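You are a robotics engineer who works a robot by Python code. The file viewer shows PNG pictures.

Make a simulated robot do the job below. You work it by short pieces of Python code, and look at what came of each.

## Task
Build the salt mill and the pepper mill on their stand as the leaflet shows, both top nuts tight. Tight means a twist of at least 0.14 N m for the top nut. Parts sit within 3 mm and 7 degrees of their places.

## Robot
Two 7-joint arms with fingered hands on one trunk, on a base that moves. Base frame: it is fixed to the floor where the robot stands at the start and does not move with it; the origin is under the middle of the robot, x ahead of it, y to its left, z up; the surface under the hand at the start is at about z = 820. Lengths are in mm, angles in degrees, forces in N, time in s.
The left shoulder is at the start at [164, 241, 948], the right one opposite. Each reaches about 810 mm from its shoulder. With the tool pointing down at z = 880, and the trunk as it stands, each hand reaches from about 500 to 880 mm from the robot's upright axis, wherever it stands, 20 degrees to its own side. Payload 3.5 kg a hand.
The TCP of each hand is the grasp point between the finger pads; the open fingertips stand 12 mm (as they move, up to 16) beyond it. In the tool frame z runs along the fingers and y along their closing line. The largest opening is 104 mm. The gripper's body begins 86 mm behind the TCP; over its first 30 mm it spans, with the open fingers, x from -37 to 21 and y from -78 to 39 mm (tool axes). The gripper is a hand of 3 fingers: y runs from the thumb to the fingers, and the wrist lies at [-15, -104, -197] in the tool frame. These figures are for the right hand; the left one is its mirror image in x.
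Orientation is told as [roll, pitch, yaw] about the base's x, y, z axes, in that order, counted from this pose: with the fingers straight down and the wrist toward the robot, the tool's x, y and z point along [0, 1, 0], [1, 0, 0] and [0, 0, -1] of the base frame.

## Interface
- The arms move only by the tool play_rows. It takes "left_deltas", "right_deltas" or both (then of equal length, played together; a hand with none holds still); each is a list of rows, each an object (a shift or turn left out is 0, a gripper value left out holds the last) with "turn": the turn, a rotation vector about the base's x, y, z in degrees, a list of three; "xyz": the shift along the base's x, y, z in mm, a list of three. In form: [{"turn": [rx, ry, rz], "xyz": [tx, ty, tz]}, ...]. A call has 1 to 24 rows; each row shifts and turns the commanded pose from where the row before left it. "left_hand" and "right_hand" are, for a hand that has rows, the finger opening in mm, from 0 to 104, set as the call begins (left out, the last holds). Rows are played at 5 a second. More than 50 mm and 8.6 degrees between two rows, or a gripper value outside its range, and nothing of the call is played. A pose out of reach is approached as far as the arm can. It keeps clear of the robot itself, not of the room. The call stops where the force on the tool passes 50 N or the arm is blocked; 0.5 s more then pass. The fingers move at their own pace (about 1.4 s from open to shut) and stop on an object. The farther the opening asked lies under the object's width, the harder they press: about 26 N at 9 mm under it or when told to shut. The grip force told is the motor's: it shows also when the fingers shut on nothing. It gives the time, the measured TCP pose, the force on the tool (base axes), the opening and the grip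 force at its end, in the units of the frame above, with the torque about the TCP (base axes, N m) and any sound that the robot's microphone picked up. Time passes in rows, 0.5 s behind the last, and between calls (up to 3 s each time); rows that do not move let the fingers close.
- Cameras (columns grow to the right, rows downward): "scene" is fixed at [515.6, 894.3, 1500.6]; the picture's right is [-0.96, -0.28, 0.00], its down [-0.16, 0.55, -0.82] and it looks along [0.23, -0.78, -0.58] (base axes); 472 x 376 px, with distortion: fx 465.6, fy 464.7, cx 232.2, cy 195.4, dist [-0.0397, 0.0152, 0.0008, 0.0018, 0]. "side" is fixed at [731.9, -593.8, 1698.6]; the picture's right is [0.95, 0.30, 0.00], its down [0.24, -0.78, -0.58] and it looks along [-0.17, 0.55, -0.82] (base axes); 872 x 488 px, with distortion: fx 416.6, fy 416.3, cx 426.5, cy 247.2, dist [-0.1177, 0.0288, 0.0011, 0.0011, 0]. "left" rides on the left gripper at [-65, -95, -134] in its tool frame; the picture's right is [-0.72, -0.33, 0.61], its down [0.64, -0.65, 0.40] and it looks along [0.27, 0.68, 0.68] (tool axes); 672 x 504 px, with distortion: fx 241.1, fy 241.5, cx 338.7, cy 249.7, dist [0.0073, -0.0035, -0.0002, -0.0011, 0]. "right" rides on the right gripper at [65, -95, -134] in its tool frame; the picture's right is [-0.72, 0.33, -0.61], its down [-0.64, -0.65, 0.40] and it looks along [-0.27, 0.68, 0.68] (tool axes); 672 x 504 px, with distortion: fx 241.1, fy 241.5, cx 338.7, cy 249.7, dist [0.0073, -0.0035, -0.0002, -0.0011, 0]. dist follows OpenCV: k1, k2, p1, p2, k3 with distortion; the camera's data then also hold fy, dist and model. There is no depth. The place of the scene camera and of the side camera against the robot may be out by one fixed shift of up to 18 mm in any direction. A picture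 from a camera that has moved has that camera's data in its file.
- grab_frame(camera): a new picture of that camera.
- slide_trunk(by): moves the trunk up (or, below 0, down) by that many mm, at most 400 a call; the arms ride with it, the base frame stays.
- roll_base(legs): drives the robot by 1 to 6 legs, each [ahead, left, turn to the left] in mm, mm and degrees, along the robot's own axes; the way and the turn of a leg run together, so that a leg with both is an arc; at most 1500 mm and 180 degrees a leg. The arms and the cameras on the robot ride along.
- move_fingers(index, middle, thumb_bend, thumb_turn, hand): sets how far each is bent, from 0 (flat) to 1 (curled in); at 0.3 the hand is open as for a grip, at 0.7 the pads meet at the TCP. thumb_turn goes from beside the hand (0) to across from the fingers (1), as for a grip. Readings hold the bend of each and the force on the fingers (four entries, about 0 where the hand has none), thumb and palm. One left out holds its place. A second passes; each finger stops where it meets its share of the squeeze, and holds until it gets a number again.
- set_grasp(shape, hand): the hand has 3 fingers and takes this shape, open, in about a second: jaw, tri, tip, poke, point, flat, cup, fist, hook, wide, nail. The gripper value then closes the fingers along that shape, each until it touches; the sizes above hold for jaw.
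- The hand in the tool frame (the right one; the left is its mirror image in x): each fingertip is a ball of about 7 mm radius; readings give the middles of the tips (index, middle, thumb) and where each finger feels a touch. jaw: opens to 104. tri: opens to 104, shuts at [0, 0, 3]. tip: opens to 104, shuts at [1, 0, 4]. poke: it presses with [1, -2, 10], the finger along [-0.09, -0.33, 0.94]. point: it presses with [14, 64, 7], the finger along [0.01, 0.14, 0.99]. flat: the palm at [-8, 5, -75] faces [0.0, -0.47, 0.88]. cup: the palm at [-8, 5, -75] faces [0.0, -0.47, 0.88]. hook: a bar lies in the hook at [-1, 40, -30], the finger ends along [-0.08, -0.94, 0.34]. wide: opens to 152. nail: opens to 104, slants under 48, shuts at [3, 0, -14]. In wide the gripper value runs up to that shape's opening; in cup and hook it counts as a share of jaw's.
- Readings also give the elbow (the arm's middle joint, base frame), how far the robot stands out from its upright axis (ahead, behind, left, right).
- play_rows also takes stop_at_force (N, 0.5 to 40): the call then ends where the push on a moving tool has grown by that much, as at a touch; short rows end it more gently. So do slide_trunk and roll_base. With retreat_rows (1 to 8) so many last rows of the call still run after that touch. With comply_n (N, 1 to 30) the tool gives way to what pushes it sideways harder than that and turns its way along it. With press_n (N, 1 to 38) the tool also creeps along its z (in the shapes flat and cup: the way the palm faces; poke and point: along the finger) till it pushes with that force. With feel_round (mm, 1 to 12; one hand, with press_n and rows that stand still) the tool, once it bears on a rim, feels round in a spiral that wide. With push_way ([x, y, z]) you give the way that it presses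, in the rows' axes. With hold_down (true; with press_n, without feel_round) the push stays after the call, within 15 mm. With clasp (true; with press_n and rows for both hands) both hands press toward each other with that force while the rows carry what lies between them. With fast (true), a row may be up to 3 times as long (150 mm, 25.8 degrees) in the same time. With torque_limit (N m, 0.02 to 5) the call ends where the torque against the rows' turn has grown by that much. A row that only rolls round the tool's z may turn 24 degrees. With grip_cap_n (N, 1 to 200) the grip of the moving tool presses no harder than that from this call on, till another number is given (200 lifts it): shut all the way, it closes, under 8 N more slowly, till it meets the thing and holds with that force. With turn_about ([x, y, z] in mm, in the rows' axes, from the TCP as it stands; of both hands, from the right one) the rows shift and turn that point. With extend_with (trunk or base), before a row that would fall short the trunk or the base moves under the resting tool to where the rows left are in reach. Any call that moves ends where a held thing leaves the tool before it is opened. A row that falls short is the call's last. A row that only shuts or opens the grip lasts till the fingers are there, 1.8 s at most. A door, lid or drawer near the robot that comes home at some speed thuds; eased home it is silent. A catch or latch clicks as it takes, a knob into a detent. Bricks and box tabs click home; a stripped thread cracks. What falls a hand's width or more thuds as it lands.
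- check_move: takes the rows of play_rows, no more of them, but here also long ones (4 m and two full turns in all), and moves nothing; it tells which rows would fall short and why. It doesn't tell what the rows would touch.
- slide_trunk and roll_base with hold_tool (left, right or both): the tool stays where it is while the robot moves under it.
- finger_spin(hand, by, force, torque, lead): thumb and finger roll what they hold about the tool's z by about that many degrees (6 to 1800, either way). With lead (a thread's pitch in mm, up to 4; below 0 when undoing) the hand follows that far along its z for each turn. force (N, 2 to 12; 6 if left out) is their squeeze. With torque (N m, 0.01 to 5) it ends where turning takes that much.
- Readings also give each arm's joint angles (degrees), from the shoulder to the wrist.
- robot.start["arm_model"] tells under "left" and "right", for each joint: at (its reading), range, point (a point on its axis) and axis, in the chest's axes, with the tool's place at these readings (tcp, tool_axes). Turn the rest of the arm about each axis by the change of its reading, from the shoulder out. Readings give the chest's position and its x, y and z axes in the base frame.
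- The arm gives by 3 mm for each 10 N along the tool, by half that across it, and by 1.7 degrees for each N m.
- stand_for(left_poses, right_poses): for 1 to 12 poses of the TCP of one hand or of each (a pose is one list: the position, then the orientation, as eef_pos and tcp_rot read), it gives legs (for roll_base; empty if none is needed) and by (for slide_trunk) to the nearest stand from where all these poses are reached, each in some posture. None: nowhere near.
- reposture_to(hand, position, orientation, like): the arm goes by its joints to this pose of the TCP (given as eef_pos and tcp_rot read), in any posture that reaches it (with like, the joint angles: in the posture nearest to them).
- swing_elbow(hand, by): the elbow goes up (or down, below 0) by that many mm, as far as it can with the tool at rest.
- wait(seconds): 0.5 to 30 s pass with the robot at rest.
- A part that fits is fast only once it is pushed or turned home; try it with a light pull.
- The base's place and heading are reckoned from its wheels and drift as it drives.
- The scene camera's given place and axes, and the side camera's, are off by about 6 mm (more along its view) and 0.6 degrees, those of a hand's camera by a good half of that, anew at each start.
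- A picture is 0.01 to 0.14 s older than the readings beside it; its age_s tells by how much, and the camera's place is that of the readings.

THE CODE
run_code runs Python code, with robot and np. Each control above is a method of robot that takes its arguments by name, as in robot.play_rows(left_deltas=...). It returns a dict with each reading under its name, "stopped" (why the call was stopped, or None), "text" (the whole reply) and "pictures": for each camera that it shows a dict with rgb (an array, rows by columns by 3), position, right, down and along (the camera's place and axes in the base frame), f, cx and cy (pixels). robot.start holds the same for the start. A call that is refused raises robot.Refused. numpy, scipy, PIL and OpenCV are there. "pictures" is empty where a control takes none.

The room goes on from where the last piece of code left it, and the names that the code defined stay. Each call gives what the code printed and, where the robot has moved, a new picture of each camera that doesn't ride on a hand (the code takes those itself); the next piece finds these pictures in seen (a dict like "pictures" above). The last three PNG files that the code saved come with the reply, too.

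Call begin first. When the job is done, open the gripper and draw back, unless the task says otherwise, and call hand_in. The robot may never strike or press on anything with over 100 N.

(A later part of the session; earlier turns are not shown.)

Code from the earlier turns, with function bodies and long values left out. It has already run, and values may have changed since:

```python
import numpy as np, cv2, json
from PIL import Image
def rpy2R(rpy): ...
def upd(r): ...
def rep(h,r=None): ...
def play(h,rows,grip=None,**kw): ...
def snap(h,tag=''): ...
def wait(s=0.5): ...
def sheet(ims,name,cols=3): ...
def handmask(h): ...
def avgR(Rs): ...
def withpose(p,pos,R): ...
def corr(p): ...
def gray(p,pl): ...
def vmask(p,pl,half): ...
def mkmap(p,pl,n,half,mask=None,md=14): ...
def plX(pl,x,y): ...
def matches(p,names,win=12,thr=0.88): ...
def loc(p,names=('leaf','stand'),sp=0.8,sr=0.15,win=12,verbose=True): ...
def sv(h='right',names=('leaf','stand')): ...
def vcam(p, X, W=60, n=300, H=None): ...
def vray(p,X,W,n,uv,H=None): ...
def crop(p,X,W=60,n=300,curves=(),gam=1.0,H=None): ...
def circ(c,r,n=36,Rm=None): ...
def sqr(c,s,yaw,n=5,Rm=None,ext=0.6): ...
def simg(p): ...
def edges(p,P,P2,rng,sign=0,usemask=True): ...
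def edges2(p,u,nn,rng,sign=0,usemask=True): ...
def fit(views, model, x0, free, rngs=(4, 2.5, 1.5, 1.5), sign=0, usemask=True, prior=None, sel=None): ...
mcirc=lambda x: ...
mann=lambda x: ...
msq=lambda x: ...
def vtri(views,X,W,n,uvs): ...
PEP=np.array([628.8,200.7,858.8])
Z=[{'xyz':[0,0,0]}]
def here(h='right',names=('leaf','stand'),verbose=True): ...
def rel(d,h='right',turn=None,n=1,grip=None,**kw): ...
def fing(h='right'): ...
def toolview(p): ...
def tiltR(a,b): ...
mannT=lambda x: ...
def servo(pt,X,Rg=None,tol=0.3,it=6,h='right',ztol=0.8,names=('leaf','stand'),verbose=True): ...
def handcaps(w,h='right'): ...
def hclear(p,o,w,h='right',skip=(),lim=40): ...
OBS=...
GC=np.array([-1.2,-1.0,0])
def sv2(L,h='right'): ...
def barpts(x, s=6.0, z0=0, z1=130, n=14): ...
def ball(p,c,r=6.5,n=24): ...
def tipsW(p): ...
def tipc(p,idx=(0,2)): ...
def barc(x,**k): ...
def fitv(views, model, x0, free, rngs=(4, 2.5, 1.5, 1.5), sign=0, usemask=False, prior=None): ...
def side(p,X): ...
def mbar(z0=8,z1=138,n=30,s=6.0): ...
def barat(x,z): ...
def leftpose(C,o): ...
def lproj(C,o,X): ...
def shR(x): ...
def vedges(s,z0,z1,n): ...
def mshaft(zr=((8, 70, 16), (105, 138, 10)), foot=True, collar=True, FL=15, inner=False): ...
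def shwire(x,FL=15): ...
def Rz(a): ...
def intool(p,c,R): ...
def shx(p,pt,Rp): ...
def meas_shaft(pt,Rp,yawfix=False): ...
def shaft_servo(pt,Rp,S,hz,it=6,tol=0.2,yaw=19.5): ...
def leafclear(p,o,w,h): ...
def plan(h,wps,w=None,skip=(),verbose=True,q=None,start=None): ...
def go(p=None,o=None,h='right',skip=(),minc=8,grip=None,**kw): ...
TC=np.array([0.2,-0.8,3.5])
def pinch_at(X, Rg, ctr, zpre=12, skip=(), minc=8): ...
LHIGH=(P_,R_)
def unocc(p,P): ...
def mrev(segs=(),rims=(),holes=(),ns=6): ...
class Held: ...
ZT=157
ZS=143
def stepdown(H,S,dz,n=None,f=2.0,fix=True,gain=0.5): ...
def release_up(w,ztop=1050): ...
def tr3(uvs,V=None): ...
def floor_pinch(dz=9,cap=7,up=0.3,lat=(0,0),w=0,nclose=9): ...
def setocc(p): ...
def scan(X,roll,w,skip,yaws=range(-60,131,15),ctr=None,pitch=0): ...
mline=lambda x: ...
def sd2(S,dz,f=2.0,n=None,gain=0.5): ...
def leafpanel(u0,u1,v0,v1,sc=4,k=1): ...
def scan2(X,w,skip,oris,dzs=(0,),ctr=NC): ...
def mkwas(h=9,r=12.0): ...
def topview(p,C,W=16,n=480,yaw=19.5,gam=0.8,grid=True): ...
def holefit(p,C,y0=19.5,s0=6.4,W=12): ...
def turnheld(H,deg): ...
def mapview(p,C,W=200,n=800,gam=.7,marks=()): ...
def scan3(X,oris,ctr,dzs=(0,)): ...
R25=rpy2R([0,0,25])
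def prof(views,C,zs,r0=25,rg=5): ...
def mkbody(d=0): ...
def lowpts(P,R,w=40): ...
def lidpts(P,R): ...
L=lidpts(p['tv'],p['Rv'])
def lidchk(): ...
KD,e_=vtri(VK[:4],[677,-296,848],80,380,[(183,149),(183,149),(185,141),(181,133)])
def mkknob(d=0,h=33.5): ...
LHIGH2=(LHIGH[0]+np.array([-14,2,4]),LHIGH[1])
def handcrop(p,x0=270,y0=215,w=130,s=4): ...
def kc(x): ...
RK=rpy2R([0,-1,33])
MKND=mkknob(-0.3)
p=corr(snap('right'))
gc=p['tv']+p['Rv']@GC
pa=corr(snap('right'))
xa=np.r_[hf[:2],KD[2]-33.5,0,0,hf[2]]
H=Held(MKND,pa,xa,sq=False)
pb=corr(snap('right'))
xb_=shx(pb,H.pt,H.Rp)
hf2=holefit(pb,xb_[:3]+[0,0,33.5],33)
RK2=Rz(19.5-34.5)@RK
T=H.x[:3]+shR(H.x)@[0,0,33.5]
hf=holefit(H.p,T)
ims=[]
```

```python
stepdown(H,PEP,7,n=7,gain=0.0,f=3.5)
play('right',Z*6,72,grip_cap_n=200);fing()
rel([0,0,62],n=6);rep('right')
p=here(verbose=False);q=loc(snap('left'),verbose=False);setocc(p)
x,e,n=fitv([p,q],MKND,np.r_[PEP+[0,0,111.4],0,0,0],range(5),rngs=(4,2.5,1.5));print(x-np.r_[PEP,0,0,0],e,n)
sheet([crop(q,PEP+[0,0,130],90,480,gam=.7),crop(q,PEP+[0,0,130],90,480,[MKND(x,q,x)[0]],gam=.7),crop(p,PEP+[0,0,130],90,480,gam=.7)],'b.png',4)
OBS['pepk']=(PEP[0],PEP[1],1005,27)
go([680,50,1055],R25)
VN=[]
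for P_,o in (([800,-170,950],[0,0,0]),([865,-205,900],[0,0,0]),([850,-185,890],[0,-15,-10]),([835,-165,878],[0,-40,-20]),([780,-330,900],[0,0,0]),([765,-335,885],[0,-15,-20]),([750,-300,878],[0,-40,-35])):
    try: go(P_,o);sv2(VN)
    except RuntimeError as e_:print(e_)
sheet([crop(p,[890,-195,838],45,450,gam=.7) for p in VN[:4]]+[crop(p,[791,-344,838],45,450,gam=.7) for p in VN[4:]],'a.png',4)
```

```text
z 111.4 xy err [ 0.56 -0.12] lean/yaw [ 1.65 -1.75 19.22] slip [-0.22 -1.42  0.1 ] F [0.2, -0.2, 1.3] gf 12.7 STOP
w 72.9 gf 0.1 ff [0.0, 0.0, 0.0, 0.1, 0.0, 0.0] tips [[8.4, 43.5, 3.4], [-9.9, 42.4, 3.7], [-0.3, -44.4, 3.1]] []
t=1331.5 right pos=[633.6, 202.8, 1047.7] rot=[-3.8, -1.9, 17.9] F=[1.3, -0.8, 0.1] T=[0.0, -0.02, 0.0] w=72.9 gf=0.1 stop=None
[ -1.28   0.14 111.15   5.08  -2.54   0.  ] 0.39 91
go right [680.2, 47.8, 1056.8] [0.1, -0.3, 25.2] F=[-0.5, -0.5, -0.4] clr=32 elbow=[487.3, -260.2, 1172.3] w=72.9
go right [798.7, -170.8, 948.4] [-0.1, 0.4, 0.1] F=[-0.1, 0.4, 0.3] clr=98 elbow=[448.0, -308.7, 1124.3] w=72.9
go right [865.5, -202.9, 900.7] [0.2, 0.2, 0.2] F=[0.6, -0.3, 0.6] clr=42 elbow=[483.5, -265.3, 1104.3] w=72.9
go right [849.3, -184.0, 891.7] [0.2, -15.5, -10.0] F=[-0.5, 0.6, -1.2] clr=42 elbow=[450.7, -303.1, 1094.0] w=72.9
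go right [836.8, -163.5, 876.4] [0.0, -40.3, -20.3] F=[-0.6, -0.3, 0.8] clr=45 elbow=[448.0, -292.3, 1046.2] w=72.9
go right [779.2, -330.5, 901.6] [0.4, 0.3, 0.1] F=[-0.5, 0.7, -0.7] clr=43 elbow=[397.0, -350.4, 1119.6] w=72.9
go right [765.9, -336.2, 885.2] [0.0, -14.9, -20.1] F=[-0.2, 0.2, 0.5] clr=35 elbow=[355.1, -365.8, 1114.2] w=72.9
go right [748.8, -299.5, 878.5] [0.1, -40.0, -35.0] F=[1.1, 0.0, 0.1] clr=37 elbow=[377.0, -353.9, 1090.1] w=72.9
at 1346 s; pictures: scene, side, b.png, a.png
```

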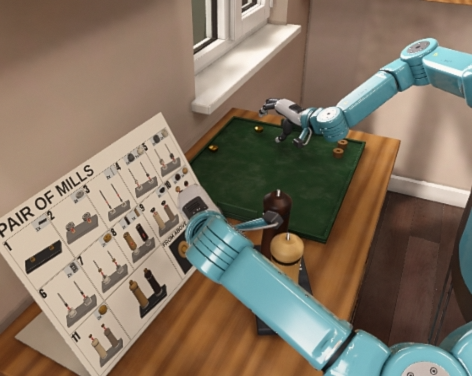

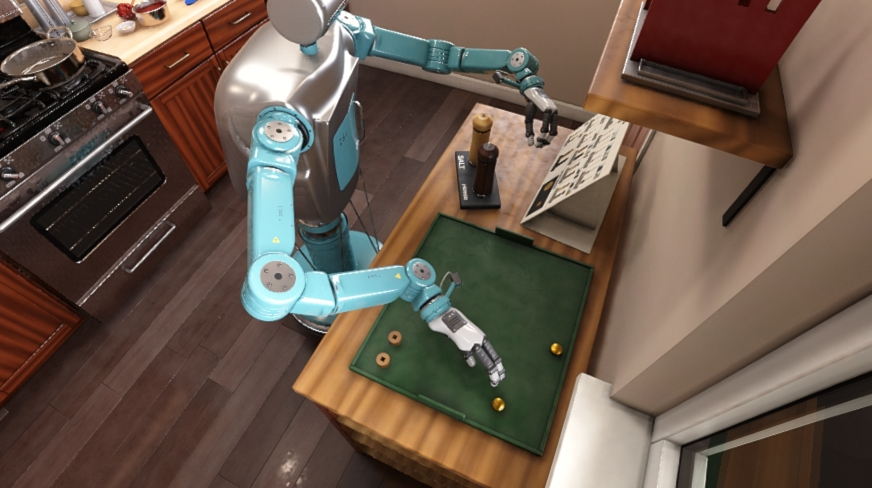

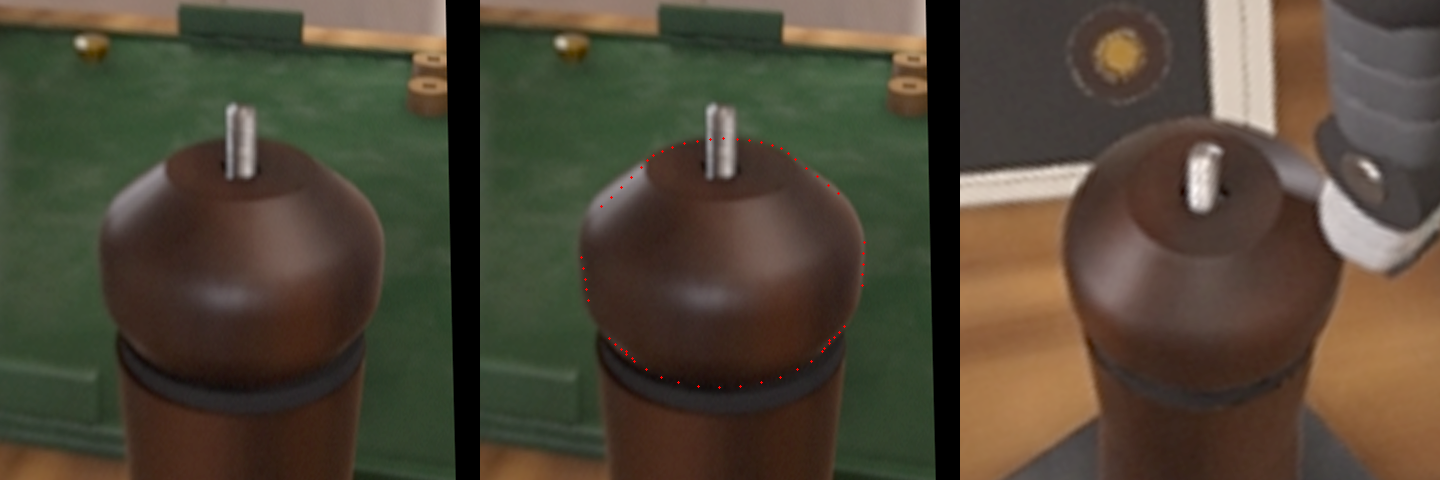

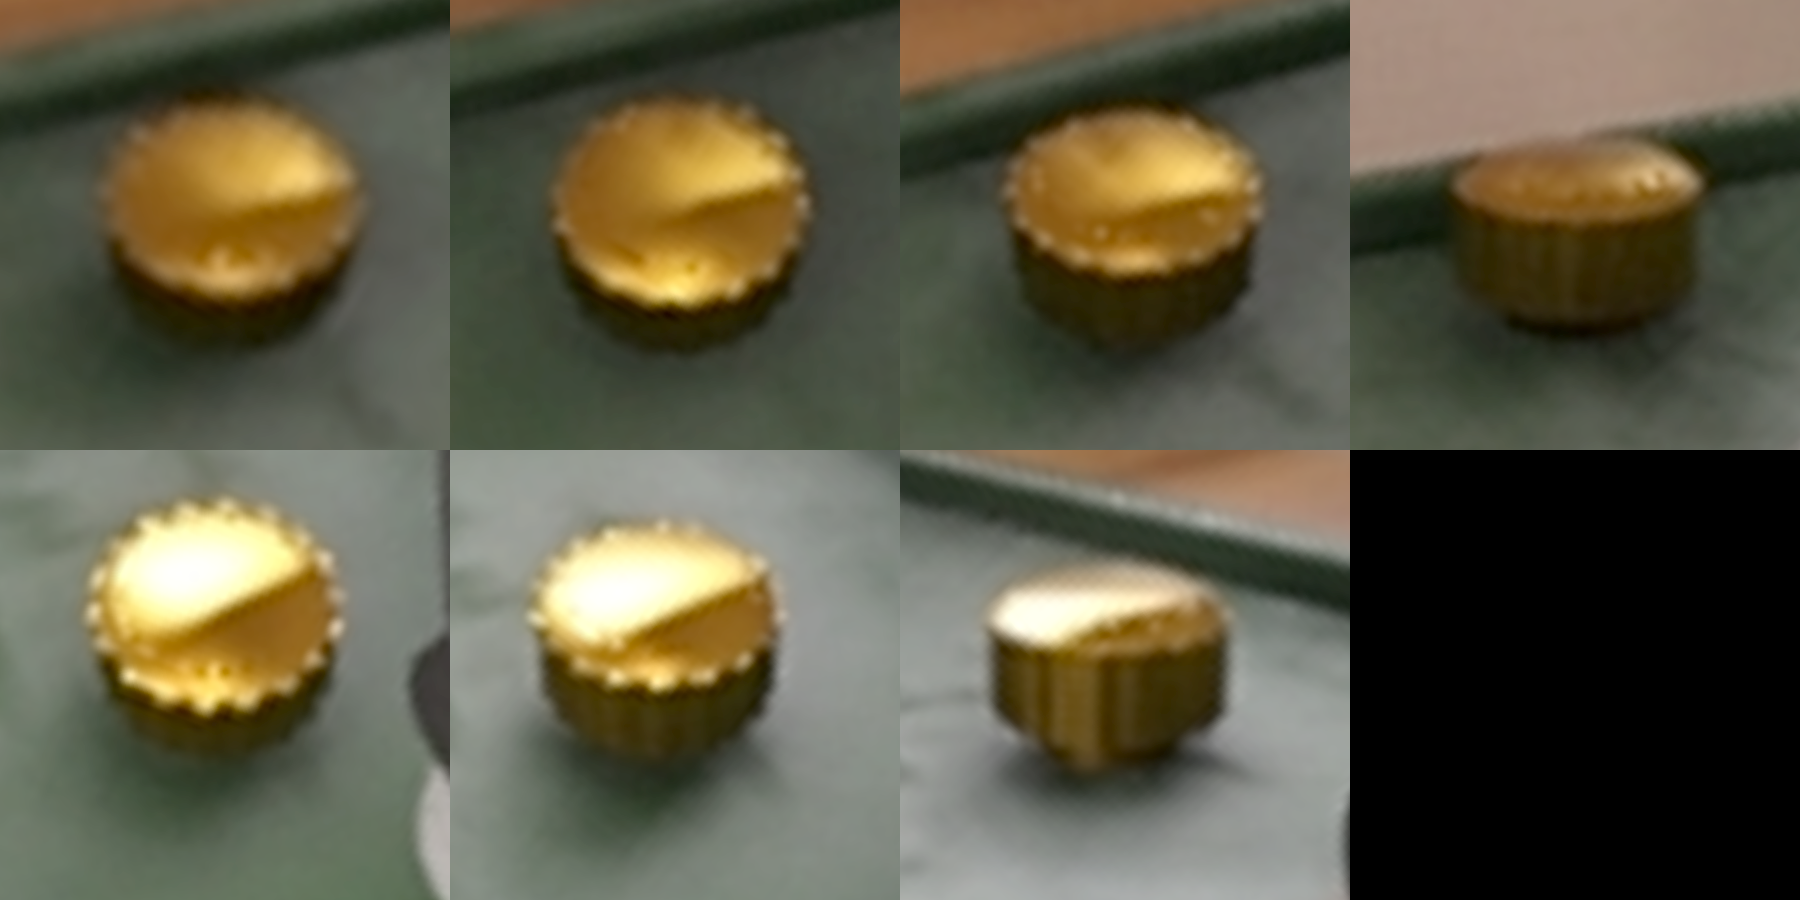

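```python
N1,e_=vtri(VN[:4],[890,-195,838],45,450,[(233,198),(232,205),(236,187),(227,186)]);print(N1,e_)
N2,e_=vtri(VN[4:],[791,-344,838],45,450,[(215,158),(207,155),(208,167)]);print(N2,e_)
def nutc(N):return [circ(N,12),circ(N-[0,0,10],12),circ(N-[0,0,14.5],7.5),circ(N+[0,0,2.5],3)]
sheet([crop(VN[3],N1-[0,0,6],36,480,c,gam=.6) for c in ([],nutc(N1))]+[crop(VN[6],N2-[0,0,6],36,480,c,gam=.6) for c in ([],nutc(N2))],'a.png',4)
sheet([mapview(VN[1],np.r_[N1[:2],836.6],W=140,n=560,marks=[circ(np.r_[N1[:2],836.6],20),circ(np.r_[N1[:2],836.6],30)]),mapview(VN[4],np.r_[N2[:2],836.6],W=140,n=560,marks=[circ(np.r_[N2[:2],836.6],30)])],'b.png',2)
```

```text
[ 889.7  -195.64  842.19] [0.09268248461159306, 0.3939868157866388, 0.6396028086826838, 0.5130539945904026]
[ 795.23 -345.92  843.06] [0.13905381563929028, 0.4852324627664877, 0.6142847560168468]
at 1346 s; pictures: a.png, b.png
```

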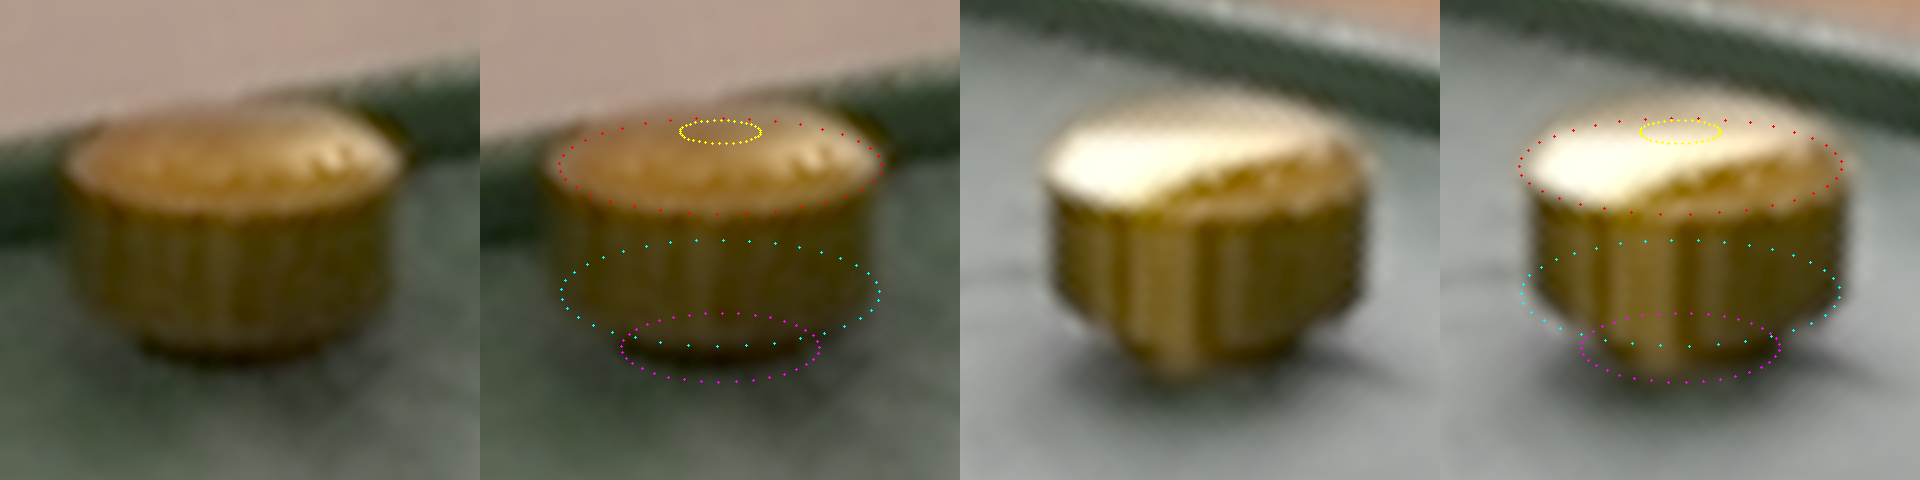

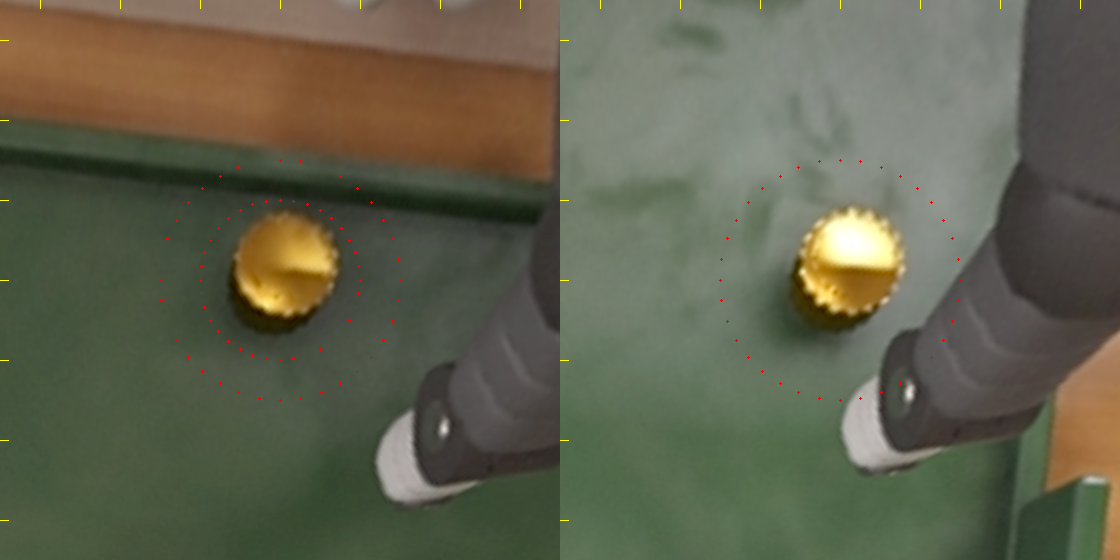

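```python
OBS['nut1']=(N1[0],N1[1],846,12.5);OBS['nut2']=(N2[0],N2[1],846,12.5)
go(*LHIGH,h='left');go(*LHIGH2,h='left')
RN=rpy2R([0,-1.5,0])
go([770,-320,910],RN)
upd(robot.set_grasp(shape='tip',hand='right'));play('right',Z*4,38);fing()
N=np.r_[N2[:2],842.3]
go(N+[0,0,30]-RN@TC,RN,skip=('nut2',))
go(N+[0,0,6]-RN@TC,RN,skip=('nut2',),step=8,stop_at_force=3)
wait(0.5);p=corr(snap('right'));setocc(p)
MNR=mrev([],[(12.1,0,'all','r')])
x,e,n=fitv([p],MNR,np.r_[N,0,0,0],[0,1],rngs=(4,2.5,1.5));pc=p['tv']+p['Rv']@TC;print(x,e,n,'pinch',pc);fing()
sheet([crop(p,N,70,600,c,gam=.7) for c in ([],[MNR(x,p,x)[0],circ(x[:3]-[0,0,10],12)])],'a.png',3)
```

```text
go left [701.0, 361.4, 969.8] [-29.8, -24.9, -28.1] F=[-0.6, -0.1, 0.2] clr=56 elbow=[344.2, 590.7, 1003.7] w=10.3
go left [689.2, 362.9, 974.8] [-30.3, -25.2, -27.9] F=[-0.6, 0.4, -0.1] clr=63 elbow=[334.7, 596.4, 1002.8] w=10.3
go right [770.7, -320.4, 908.6] [-0.3, -1.9, 0.1] F=[0.2, 0.6, 0.1] clr=50 elbow=[383.8, -356.3, 1121.0] w=72.9
w 36.8 gf 0.1 ff [0.1, 0.0, 0.1, 0.1, 0.1, 0.0] tips [[0.7, 25.6, 3.5], [-9.5, -3.5, -46.4], [0.0, -26.9, 3.7]] []
go right [795.8, -344.4, 876.6] [0.2, -1.3, 0.0] F=[-0.3, 0.2, 0.3] clr=71 elbow=[410.9, -339.5, 1112.9] w=36.8
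go right [796.0, -347.3, 852.3] [0.1, -1.4, -0.1] F=[0.4, -0.6, 0.3] clr=71 elbow=[414.5, -334.6, 1106.1] w=36.8
[ 796.26 -347.21  842.3     0.      0.      0.  ] 0.34 31 pinch [ 795.38 -347.1   849.06]
w 36.8 gf 0.0 ff [0.1, 0.0, 0.0, 0.1, 0.1, 0.2] tips [[0.7, 25.6, 3.5], [-9.5, -3.5, -46.4], [0.0, -26.9, 3.7]] []
at 1356 s; pictures: scene, side, a.png
```

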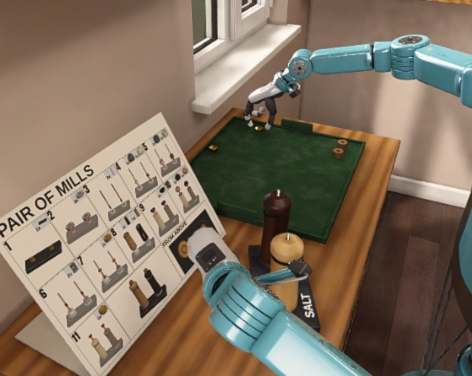

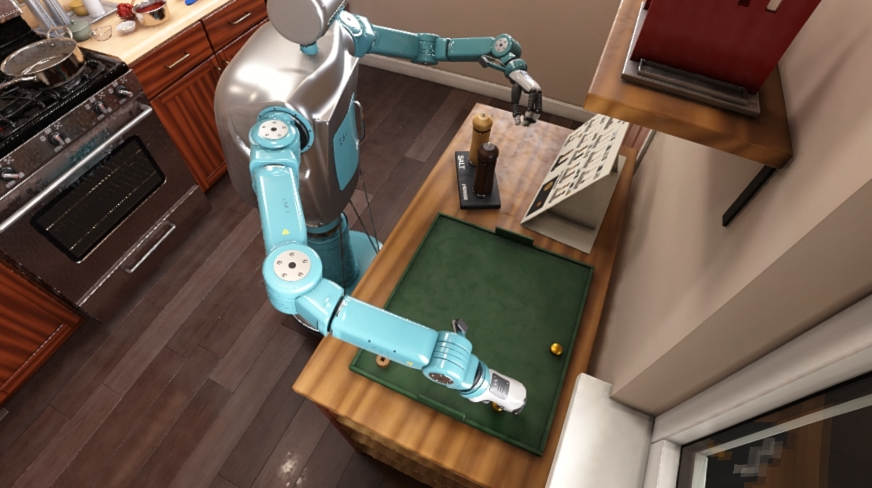

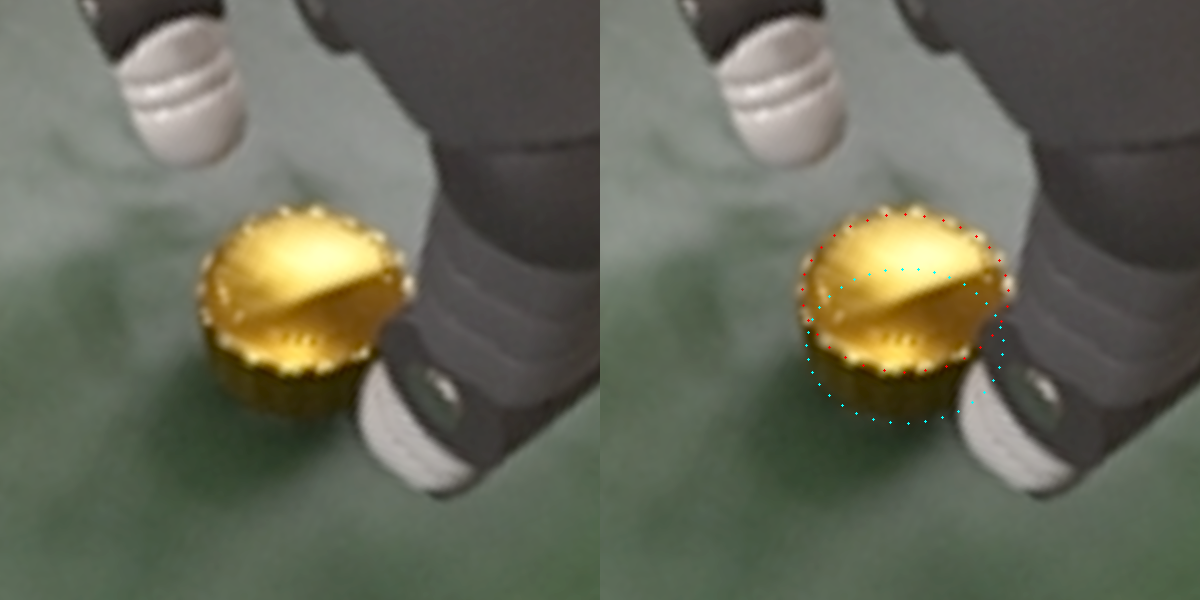

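```python
import inspect
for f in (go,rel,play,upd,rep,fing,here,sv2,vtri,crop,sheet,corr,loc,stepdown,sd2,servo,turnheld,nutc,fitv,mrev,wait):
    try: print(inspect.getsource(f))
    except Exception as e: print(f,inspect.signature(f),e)
```

```text
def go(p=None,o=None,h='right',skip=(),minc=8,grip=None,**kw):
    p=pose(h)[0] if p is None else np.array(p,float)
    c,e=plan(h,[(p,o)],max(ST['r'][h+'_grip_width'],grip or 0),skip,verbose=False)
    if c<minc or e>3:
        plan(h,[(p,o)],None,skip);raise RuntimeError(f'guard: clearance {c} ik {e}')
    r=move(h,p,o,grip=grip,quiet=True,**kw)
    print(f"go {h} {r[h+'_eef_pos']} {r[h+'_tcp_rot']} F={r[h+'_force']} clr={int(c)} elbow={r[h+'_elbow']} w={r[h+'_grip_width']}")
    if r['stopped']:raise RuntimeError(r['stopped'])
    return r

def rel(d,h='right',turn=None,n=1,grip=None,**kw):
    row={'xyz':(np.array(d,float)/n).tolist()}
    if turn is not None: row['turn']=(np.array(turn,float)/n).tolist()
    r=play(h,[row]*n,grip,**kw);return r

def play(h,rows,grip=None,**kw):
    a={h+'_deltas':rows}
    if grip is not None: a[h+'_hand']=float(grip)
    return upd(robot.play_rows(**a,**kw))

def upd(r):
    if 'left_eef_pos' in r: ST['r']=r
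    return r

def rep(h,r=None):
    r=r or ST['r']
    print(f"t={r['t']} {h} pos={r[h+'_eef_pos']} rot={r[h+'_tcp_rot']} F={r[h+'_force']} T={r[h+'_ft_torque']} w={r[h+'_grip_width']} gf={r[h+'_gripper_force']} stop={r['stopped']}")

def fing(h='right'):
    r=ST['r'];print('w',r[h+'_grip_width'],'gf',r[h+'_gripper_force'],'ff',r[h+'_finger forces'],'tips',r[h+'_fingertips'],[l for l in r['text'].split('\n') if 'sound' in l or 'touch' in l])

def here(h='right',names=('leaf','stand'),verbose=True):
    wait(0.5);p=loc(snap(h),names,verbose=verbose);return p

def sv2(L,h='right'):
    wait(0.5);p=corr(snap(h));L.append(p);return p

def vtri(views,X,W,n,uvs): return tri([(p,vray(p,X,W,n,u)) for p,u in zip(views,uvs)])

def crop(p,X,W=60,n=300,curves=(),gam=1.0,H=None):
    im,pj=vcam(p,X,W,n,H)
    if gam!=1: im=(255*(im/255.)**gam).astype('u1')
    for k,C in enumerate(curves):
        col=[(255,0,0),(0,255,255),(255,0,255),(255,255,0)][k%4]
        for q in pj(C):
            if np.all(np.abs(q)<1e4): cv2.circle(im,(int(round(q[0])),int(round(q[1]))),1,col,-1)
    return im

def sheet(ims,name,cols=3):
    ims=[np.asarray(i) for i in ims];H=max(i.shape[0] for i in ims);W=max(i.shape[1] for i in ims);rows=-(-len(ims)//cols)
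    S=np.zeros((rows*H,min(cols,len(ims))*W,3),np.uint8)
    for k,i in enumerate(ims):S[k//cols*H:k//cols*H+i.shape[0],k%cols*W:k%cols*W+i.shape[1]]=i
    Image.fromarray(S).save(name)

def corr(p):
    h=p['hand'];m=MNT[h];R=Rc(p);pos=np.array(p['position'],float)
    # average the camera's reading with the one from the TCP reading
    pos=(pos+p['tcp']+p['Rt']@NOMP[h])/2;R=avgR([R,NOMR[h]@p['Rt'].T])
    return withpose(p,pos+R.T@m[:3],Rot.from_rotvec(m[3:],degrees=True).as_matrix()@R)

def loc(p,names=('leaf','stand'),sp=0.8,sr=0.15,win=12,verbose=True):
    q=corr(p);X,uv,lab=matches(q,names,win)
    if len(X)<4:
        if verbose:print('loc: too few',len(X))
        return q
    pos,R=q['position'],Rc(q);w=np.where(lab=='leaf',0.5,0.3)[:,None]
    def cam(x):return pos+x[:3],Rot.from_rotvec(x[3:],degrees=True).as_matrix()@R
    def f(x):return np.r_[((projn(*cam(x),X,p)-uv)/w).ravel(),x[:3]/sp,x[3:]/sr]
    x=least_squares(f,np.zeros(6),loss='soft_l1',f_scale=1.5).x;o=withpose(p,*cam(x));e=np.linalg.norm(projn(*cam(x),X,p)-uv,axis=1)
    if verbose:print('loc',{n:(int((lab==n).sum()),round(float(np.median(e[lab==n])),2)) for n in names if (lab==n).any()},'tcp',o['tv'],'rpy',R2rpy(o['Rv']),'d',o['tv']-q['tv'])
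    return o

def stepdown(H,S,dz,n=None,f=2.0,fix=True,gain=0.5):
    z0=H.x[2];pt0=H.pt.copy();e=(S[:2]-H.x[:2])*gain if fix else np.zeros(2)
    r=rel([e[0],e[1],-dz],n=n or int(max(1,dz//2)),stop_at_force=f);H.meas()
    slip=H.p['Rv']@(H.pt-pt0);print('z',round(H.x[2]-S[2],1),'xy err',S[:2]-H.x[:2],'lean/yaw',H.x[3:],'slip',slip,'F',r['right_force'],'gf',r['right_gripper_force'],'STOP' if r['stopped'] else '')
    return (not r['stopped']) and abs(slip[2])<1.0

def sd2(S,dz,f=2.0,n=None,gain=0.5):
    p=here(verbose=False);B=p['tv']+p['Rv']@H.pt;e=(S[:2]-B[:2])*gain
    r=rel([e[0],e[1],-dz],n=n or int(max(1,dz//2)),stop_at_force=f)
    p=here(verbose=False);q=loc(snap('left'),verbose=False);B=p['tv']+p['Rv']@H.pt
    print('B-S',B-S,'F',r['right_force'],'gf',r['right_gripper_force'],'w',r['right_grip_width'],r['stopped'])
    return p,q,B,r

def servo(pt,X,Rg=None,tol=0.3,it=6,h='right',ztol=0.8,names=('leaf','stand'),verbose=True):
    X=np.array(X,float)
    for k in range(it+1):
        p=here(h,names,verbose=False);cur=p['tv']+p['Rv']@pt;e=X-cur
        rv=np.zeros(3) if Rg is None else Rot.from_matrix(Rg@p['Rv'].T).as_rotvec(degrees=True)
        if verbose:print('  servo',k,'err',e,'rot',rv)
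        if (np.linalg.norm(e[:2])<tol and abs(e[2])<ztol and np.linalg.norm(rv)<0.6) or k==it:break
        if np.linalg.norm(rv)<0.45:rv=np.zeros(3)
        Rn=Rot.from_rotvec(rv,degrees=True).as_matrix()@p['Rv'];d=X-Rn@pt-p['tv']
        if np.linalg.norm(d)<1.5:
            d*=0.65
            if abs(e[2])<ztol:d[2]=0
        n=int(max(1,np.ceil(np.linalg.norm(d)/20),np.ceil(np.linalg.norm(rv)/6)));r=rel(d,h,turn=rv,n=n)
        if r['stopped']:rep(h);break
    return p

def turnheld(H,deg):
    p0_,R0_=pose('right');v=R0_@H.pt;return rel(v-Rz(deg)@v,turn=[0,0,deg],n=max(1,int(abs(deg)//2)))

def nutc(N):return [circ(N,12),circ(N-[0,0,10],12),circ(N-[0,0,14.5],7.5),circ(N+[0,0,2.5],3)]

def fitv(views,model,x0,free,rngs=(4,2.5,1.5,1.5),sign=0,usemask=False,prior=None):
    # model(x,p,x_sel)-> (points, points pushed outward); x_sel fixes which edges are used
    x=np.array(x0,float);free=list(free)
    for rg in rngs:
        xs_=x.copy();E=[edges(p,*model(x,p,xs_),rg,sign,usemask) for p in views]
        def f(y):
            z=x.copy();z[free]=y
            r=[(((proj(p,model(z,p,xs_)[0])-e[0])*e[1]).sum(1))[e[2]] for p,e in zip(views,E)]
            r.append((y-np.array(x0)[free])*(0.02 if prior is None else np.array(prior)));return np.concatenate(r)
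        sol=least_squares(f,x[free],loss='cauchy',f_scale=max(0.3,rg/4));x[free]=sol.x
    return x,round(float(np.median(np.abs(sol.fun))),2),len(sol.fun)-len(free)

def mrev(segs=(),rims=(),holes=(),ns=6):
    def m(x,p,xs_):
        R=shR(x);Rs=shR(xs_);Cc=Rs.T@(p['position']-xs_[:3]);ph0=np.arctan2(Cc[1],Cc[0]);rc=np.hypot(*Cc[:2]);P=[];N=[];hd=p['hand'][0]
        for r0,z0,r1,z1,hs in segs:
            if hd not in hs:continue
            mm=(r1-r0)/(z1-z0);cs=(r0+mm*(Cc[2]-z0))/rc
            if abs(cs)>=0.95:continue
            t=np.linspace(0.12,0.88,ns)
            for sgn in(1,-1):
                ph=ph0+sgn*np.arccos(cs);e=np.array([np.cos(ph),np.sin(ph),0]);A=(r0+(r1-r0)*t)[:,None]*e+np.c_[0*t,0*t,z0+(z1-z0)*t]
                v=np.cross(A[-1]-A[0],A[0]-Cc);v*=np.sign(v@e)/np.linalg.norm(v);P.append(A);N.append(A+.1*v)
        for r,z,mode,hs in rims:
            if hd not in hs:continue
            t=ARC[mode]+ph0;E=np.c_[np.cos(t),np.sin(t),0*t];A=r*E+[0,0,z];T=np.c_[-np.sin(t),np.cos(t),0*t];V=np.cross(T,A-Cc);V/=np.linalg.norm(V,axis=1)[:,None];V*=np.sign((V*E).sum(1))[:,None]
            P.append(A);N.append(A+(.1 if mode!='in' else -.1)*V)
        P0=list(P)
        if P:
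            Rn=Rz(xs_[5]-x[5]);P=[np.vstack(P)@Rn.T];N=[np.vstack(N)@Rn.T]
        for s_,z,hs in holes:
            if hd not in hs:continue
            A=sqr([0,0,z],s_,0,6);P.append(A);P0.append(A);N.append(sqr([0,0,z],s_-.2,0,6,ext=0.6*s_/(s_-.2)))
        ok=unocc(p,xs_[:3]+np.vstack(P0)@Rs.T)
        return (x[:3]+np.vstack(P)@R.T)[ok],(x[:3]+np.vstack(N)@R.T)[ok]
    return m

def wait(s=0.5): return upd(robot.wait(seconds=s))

at 1356 s; pictures: none, as the robot has not moved
```

```python
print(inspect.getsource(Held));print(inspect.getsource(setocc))
L=[];p=sv2(L);print(p['tv']+p['Rv']@TC,N,x);fing()
Image.fromarray(p['rgb']).save('a.png')
sheet([crop(p,N,70,600,nutc(N)),crop(p,N,70,600)],'b.png')
```

```text
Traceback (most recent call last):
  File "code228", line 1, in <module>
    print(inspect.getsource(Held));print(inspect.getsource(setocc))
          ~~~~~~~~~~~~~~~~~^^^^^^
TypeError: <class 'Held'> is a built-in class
at 1356 s; pictures: none, as the robot has not moved
```

```python
L=[];p=sv2(L);print(p['tv']+p['Rv']@TC,N,x);fing()
Image.fromarray(p['rgb']).save('a.png')
sheet([crop(p,N,70,600,nutc(N)),crop(p,N,70,600)],'b.png')
```

```text
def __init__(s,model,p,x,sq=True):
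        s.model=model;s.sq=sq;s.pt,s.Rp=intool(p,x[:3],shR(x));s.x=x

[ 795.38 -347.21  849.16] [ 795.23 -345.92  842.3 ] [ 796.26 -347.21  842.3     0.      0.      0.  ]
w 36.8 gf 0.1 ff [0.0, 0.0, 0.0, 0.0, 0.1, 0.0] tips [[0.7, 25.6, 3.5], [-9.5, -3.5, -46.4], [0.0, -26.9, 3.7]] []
at 1356 s; pictures: scene, side, a.png, b.png
```

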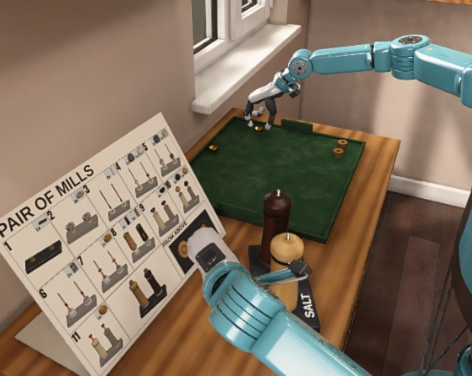

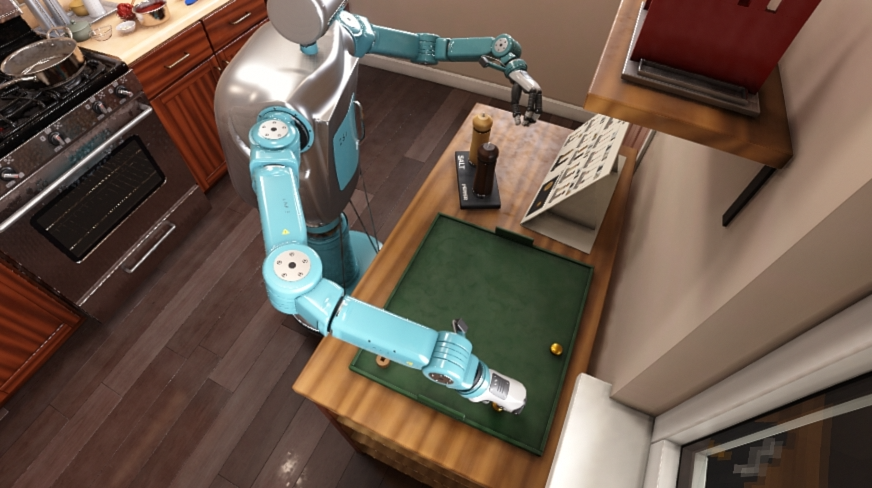

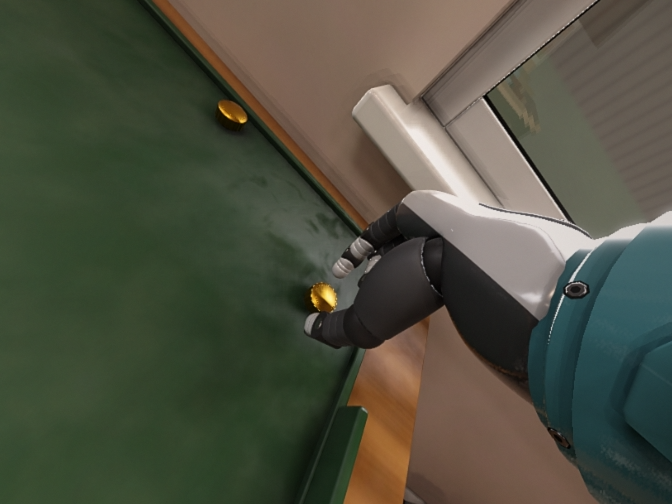

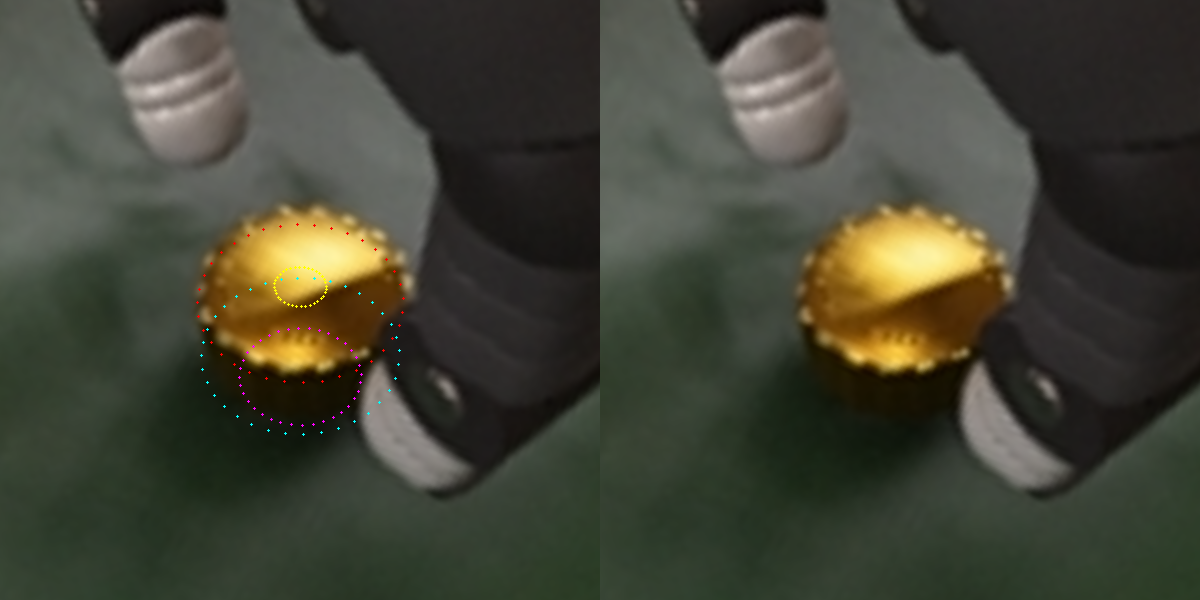

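```python
N2=x[:3].copy()
rel([0.8,-0.1,0]);r=rel([0,0,-8],n=4,stop_at_force=2.0);rep('right')
r=rel([0,0,-5],n=5,stop_at_force=1.5);rep('right');fing()
p=sv2(L);print(p['tv']+p['Rv']@TC)
sheet([crop(p,N2,70,600,nutc(N2)),crop(p,N2,70,600)],'b.png')
```

```text
t=1357.8 right pos=[796.0, -347.8, 842.5] rot=[0.1, -1.4, -0.1] F=[-0.1, -0.5, 0.1] T=[-0.03, 0.01, 0.0] w=36.8 gf=0.2 stop=None
t=1359.5 right pos=[795.7, -347.1, 841.2] rot=[0.1, -1.4, -0.1] F=[-0.4, -0.1, 0.0] T=[0.01, 0.05, -0.01] w=37.1 gf=0.0 stop=stopped in row 5 (right hand): the force on the tool changed by as much as was asked; the commanded pose now lies on the row's line, as far along as the tool got
w 37.1 gf 0.0 ff [0.0, 0.1, 0.1, 0.0, 0.4, 0.0] tips [[0.7, 25.6, 3.5], [-9.5, -3.5, -46.4], [0.4, -26.6, 3.1]] ['right_touch: [-, -, [4.4, -30.5, 11.1]]']
[ 795.74 -346.58  837.34]
at 1360 s; pictures: scene, side, b.png
```

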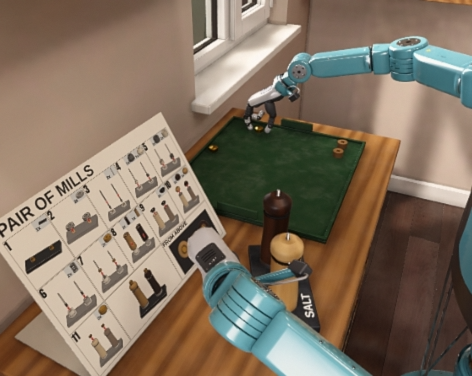

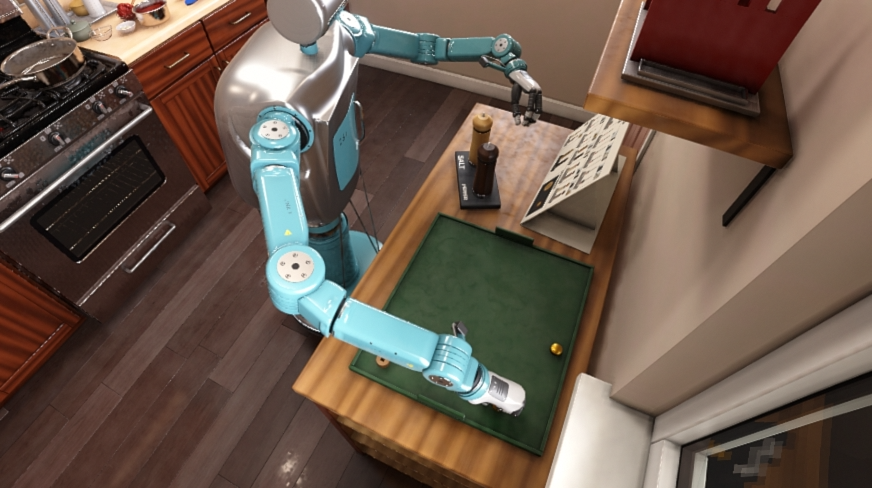

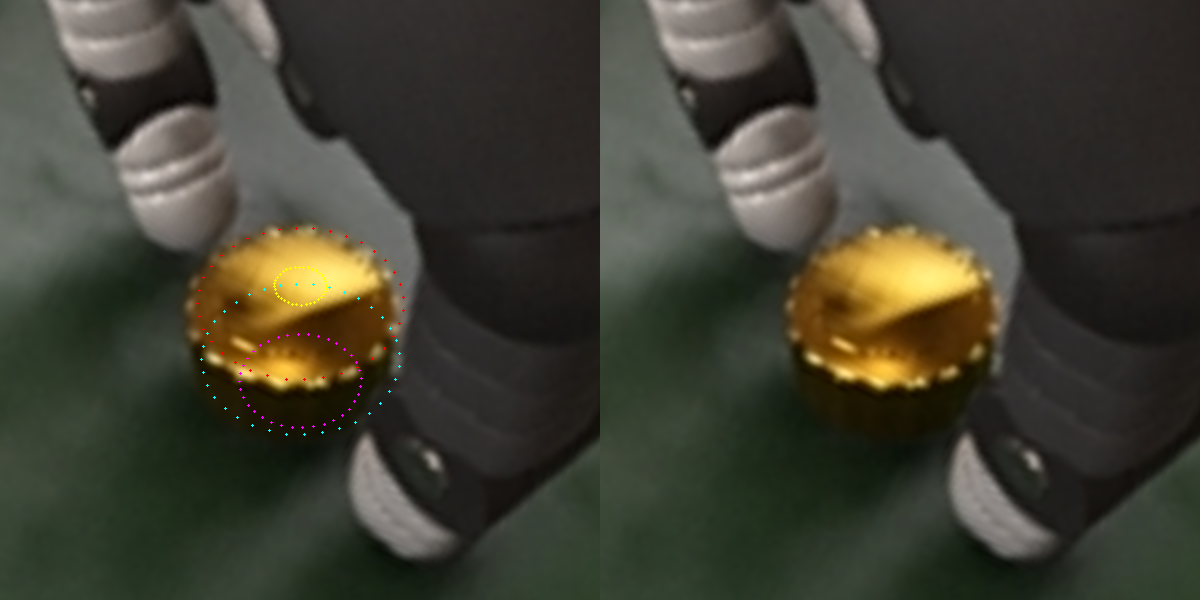

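```python
setocc(p)
res=[]
for k in range(3):
    p=sv2(L);setocc(p)
    x,e,n=fitv([p],MNR,np.r_[N2,0,0,0],[0,1],rngs=(4,2.5,1.5,1.5))
    pc=p['tv']+p['Rv']@TC
    print(x[:3],e,n,pc,'nut in tool',p['Rv'].T@(x[:3]-p['tv']))
sheet([crop(p,N2,70,600,nutc(x[:3])),crop(p,N2,70,600)],'b.png')
```

```text
[ 795.9  -345.73  842.3 ] 0.37 30 [ 795.7  -346.63  837.2 ] nut in tool [ 1.11 -0.48 -1.59]
[ 795.91 -345.71  842.3 ] 0.32 29 [ 795.64 -346.58  837.35] nut in tool [ 1.08 -0.41 -1.44]
[ 795.71 -345.84  842.3 ] 0.38 28 [ 795.74 -346.63  837.35] nut in tool [ 1.01 -0.71 -1.45]
at 1361 s; pictures: scene, side, b.png
```

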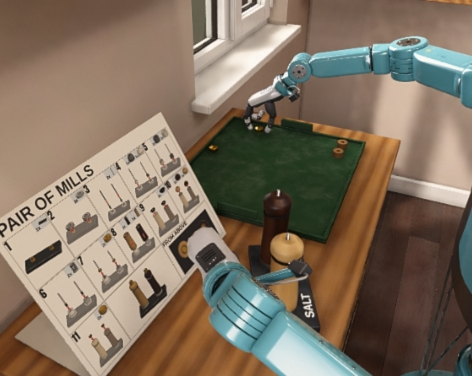

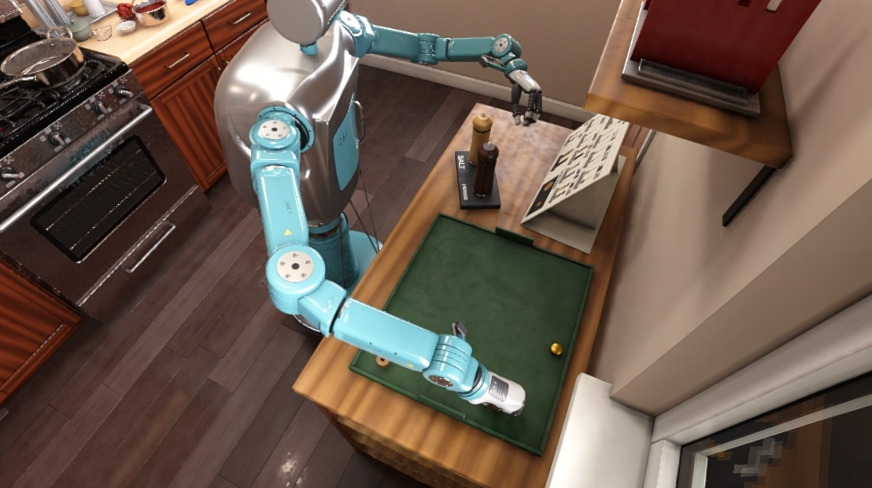

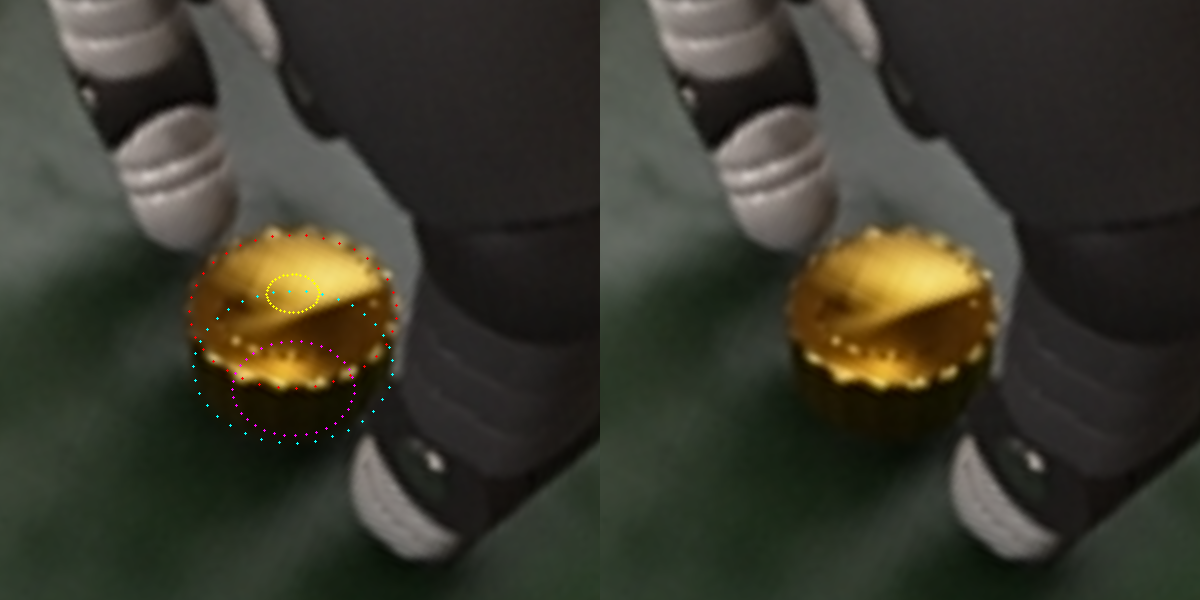

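```python
rel([0.1,0.6,0.4]);rep('right')
r=play('right',[Z]*10,grip=0,grip_cap_n=5);rep('right');fing()
r=play('right',[Z]*5,grip=0,grip_cap_n=8);rep('right');fing()
p=sv2(L);setocc(p);x,e,n=fitv([p],MNR,np.r_[x[:3],0,0,0],[0,1],rngs=(4,2.5,1.5,1.5));print(x[:3],e,n,'nut in tool',p['Rv'].T@(x[:3]-p['tv']))
sheet([crop(p,N2,70,600,nutc(x[:3])),crop(p,N2,70,600)],'b.png')
```

```text
t=1361.7 right pos=[795.6, -347.2, 841.2] rot=[0.1, -1.4, -0.1] F=[0.4, -0.3, 0.4] T=[0.02, 0.0, -0.02] w=37.4 gf=0.1 stop=None
Traceback (most recent call last):
  File "code232", line 2, in <module>
    r=play('right',[Z]*10,grip=0,grip_cap_n=5);rep('right');fing()
  File "code3", line 18, in play
    return upd(robot.play_rows(**a,**kw))
               ~~~~~~~~~~~~~~~^^^^^^^^^^
Refused: a row must be an object with the names that the interface gives
at 1362 s; pictures: scene, side
```

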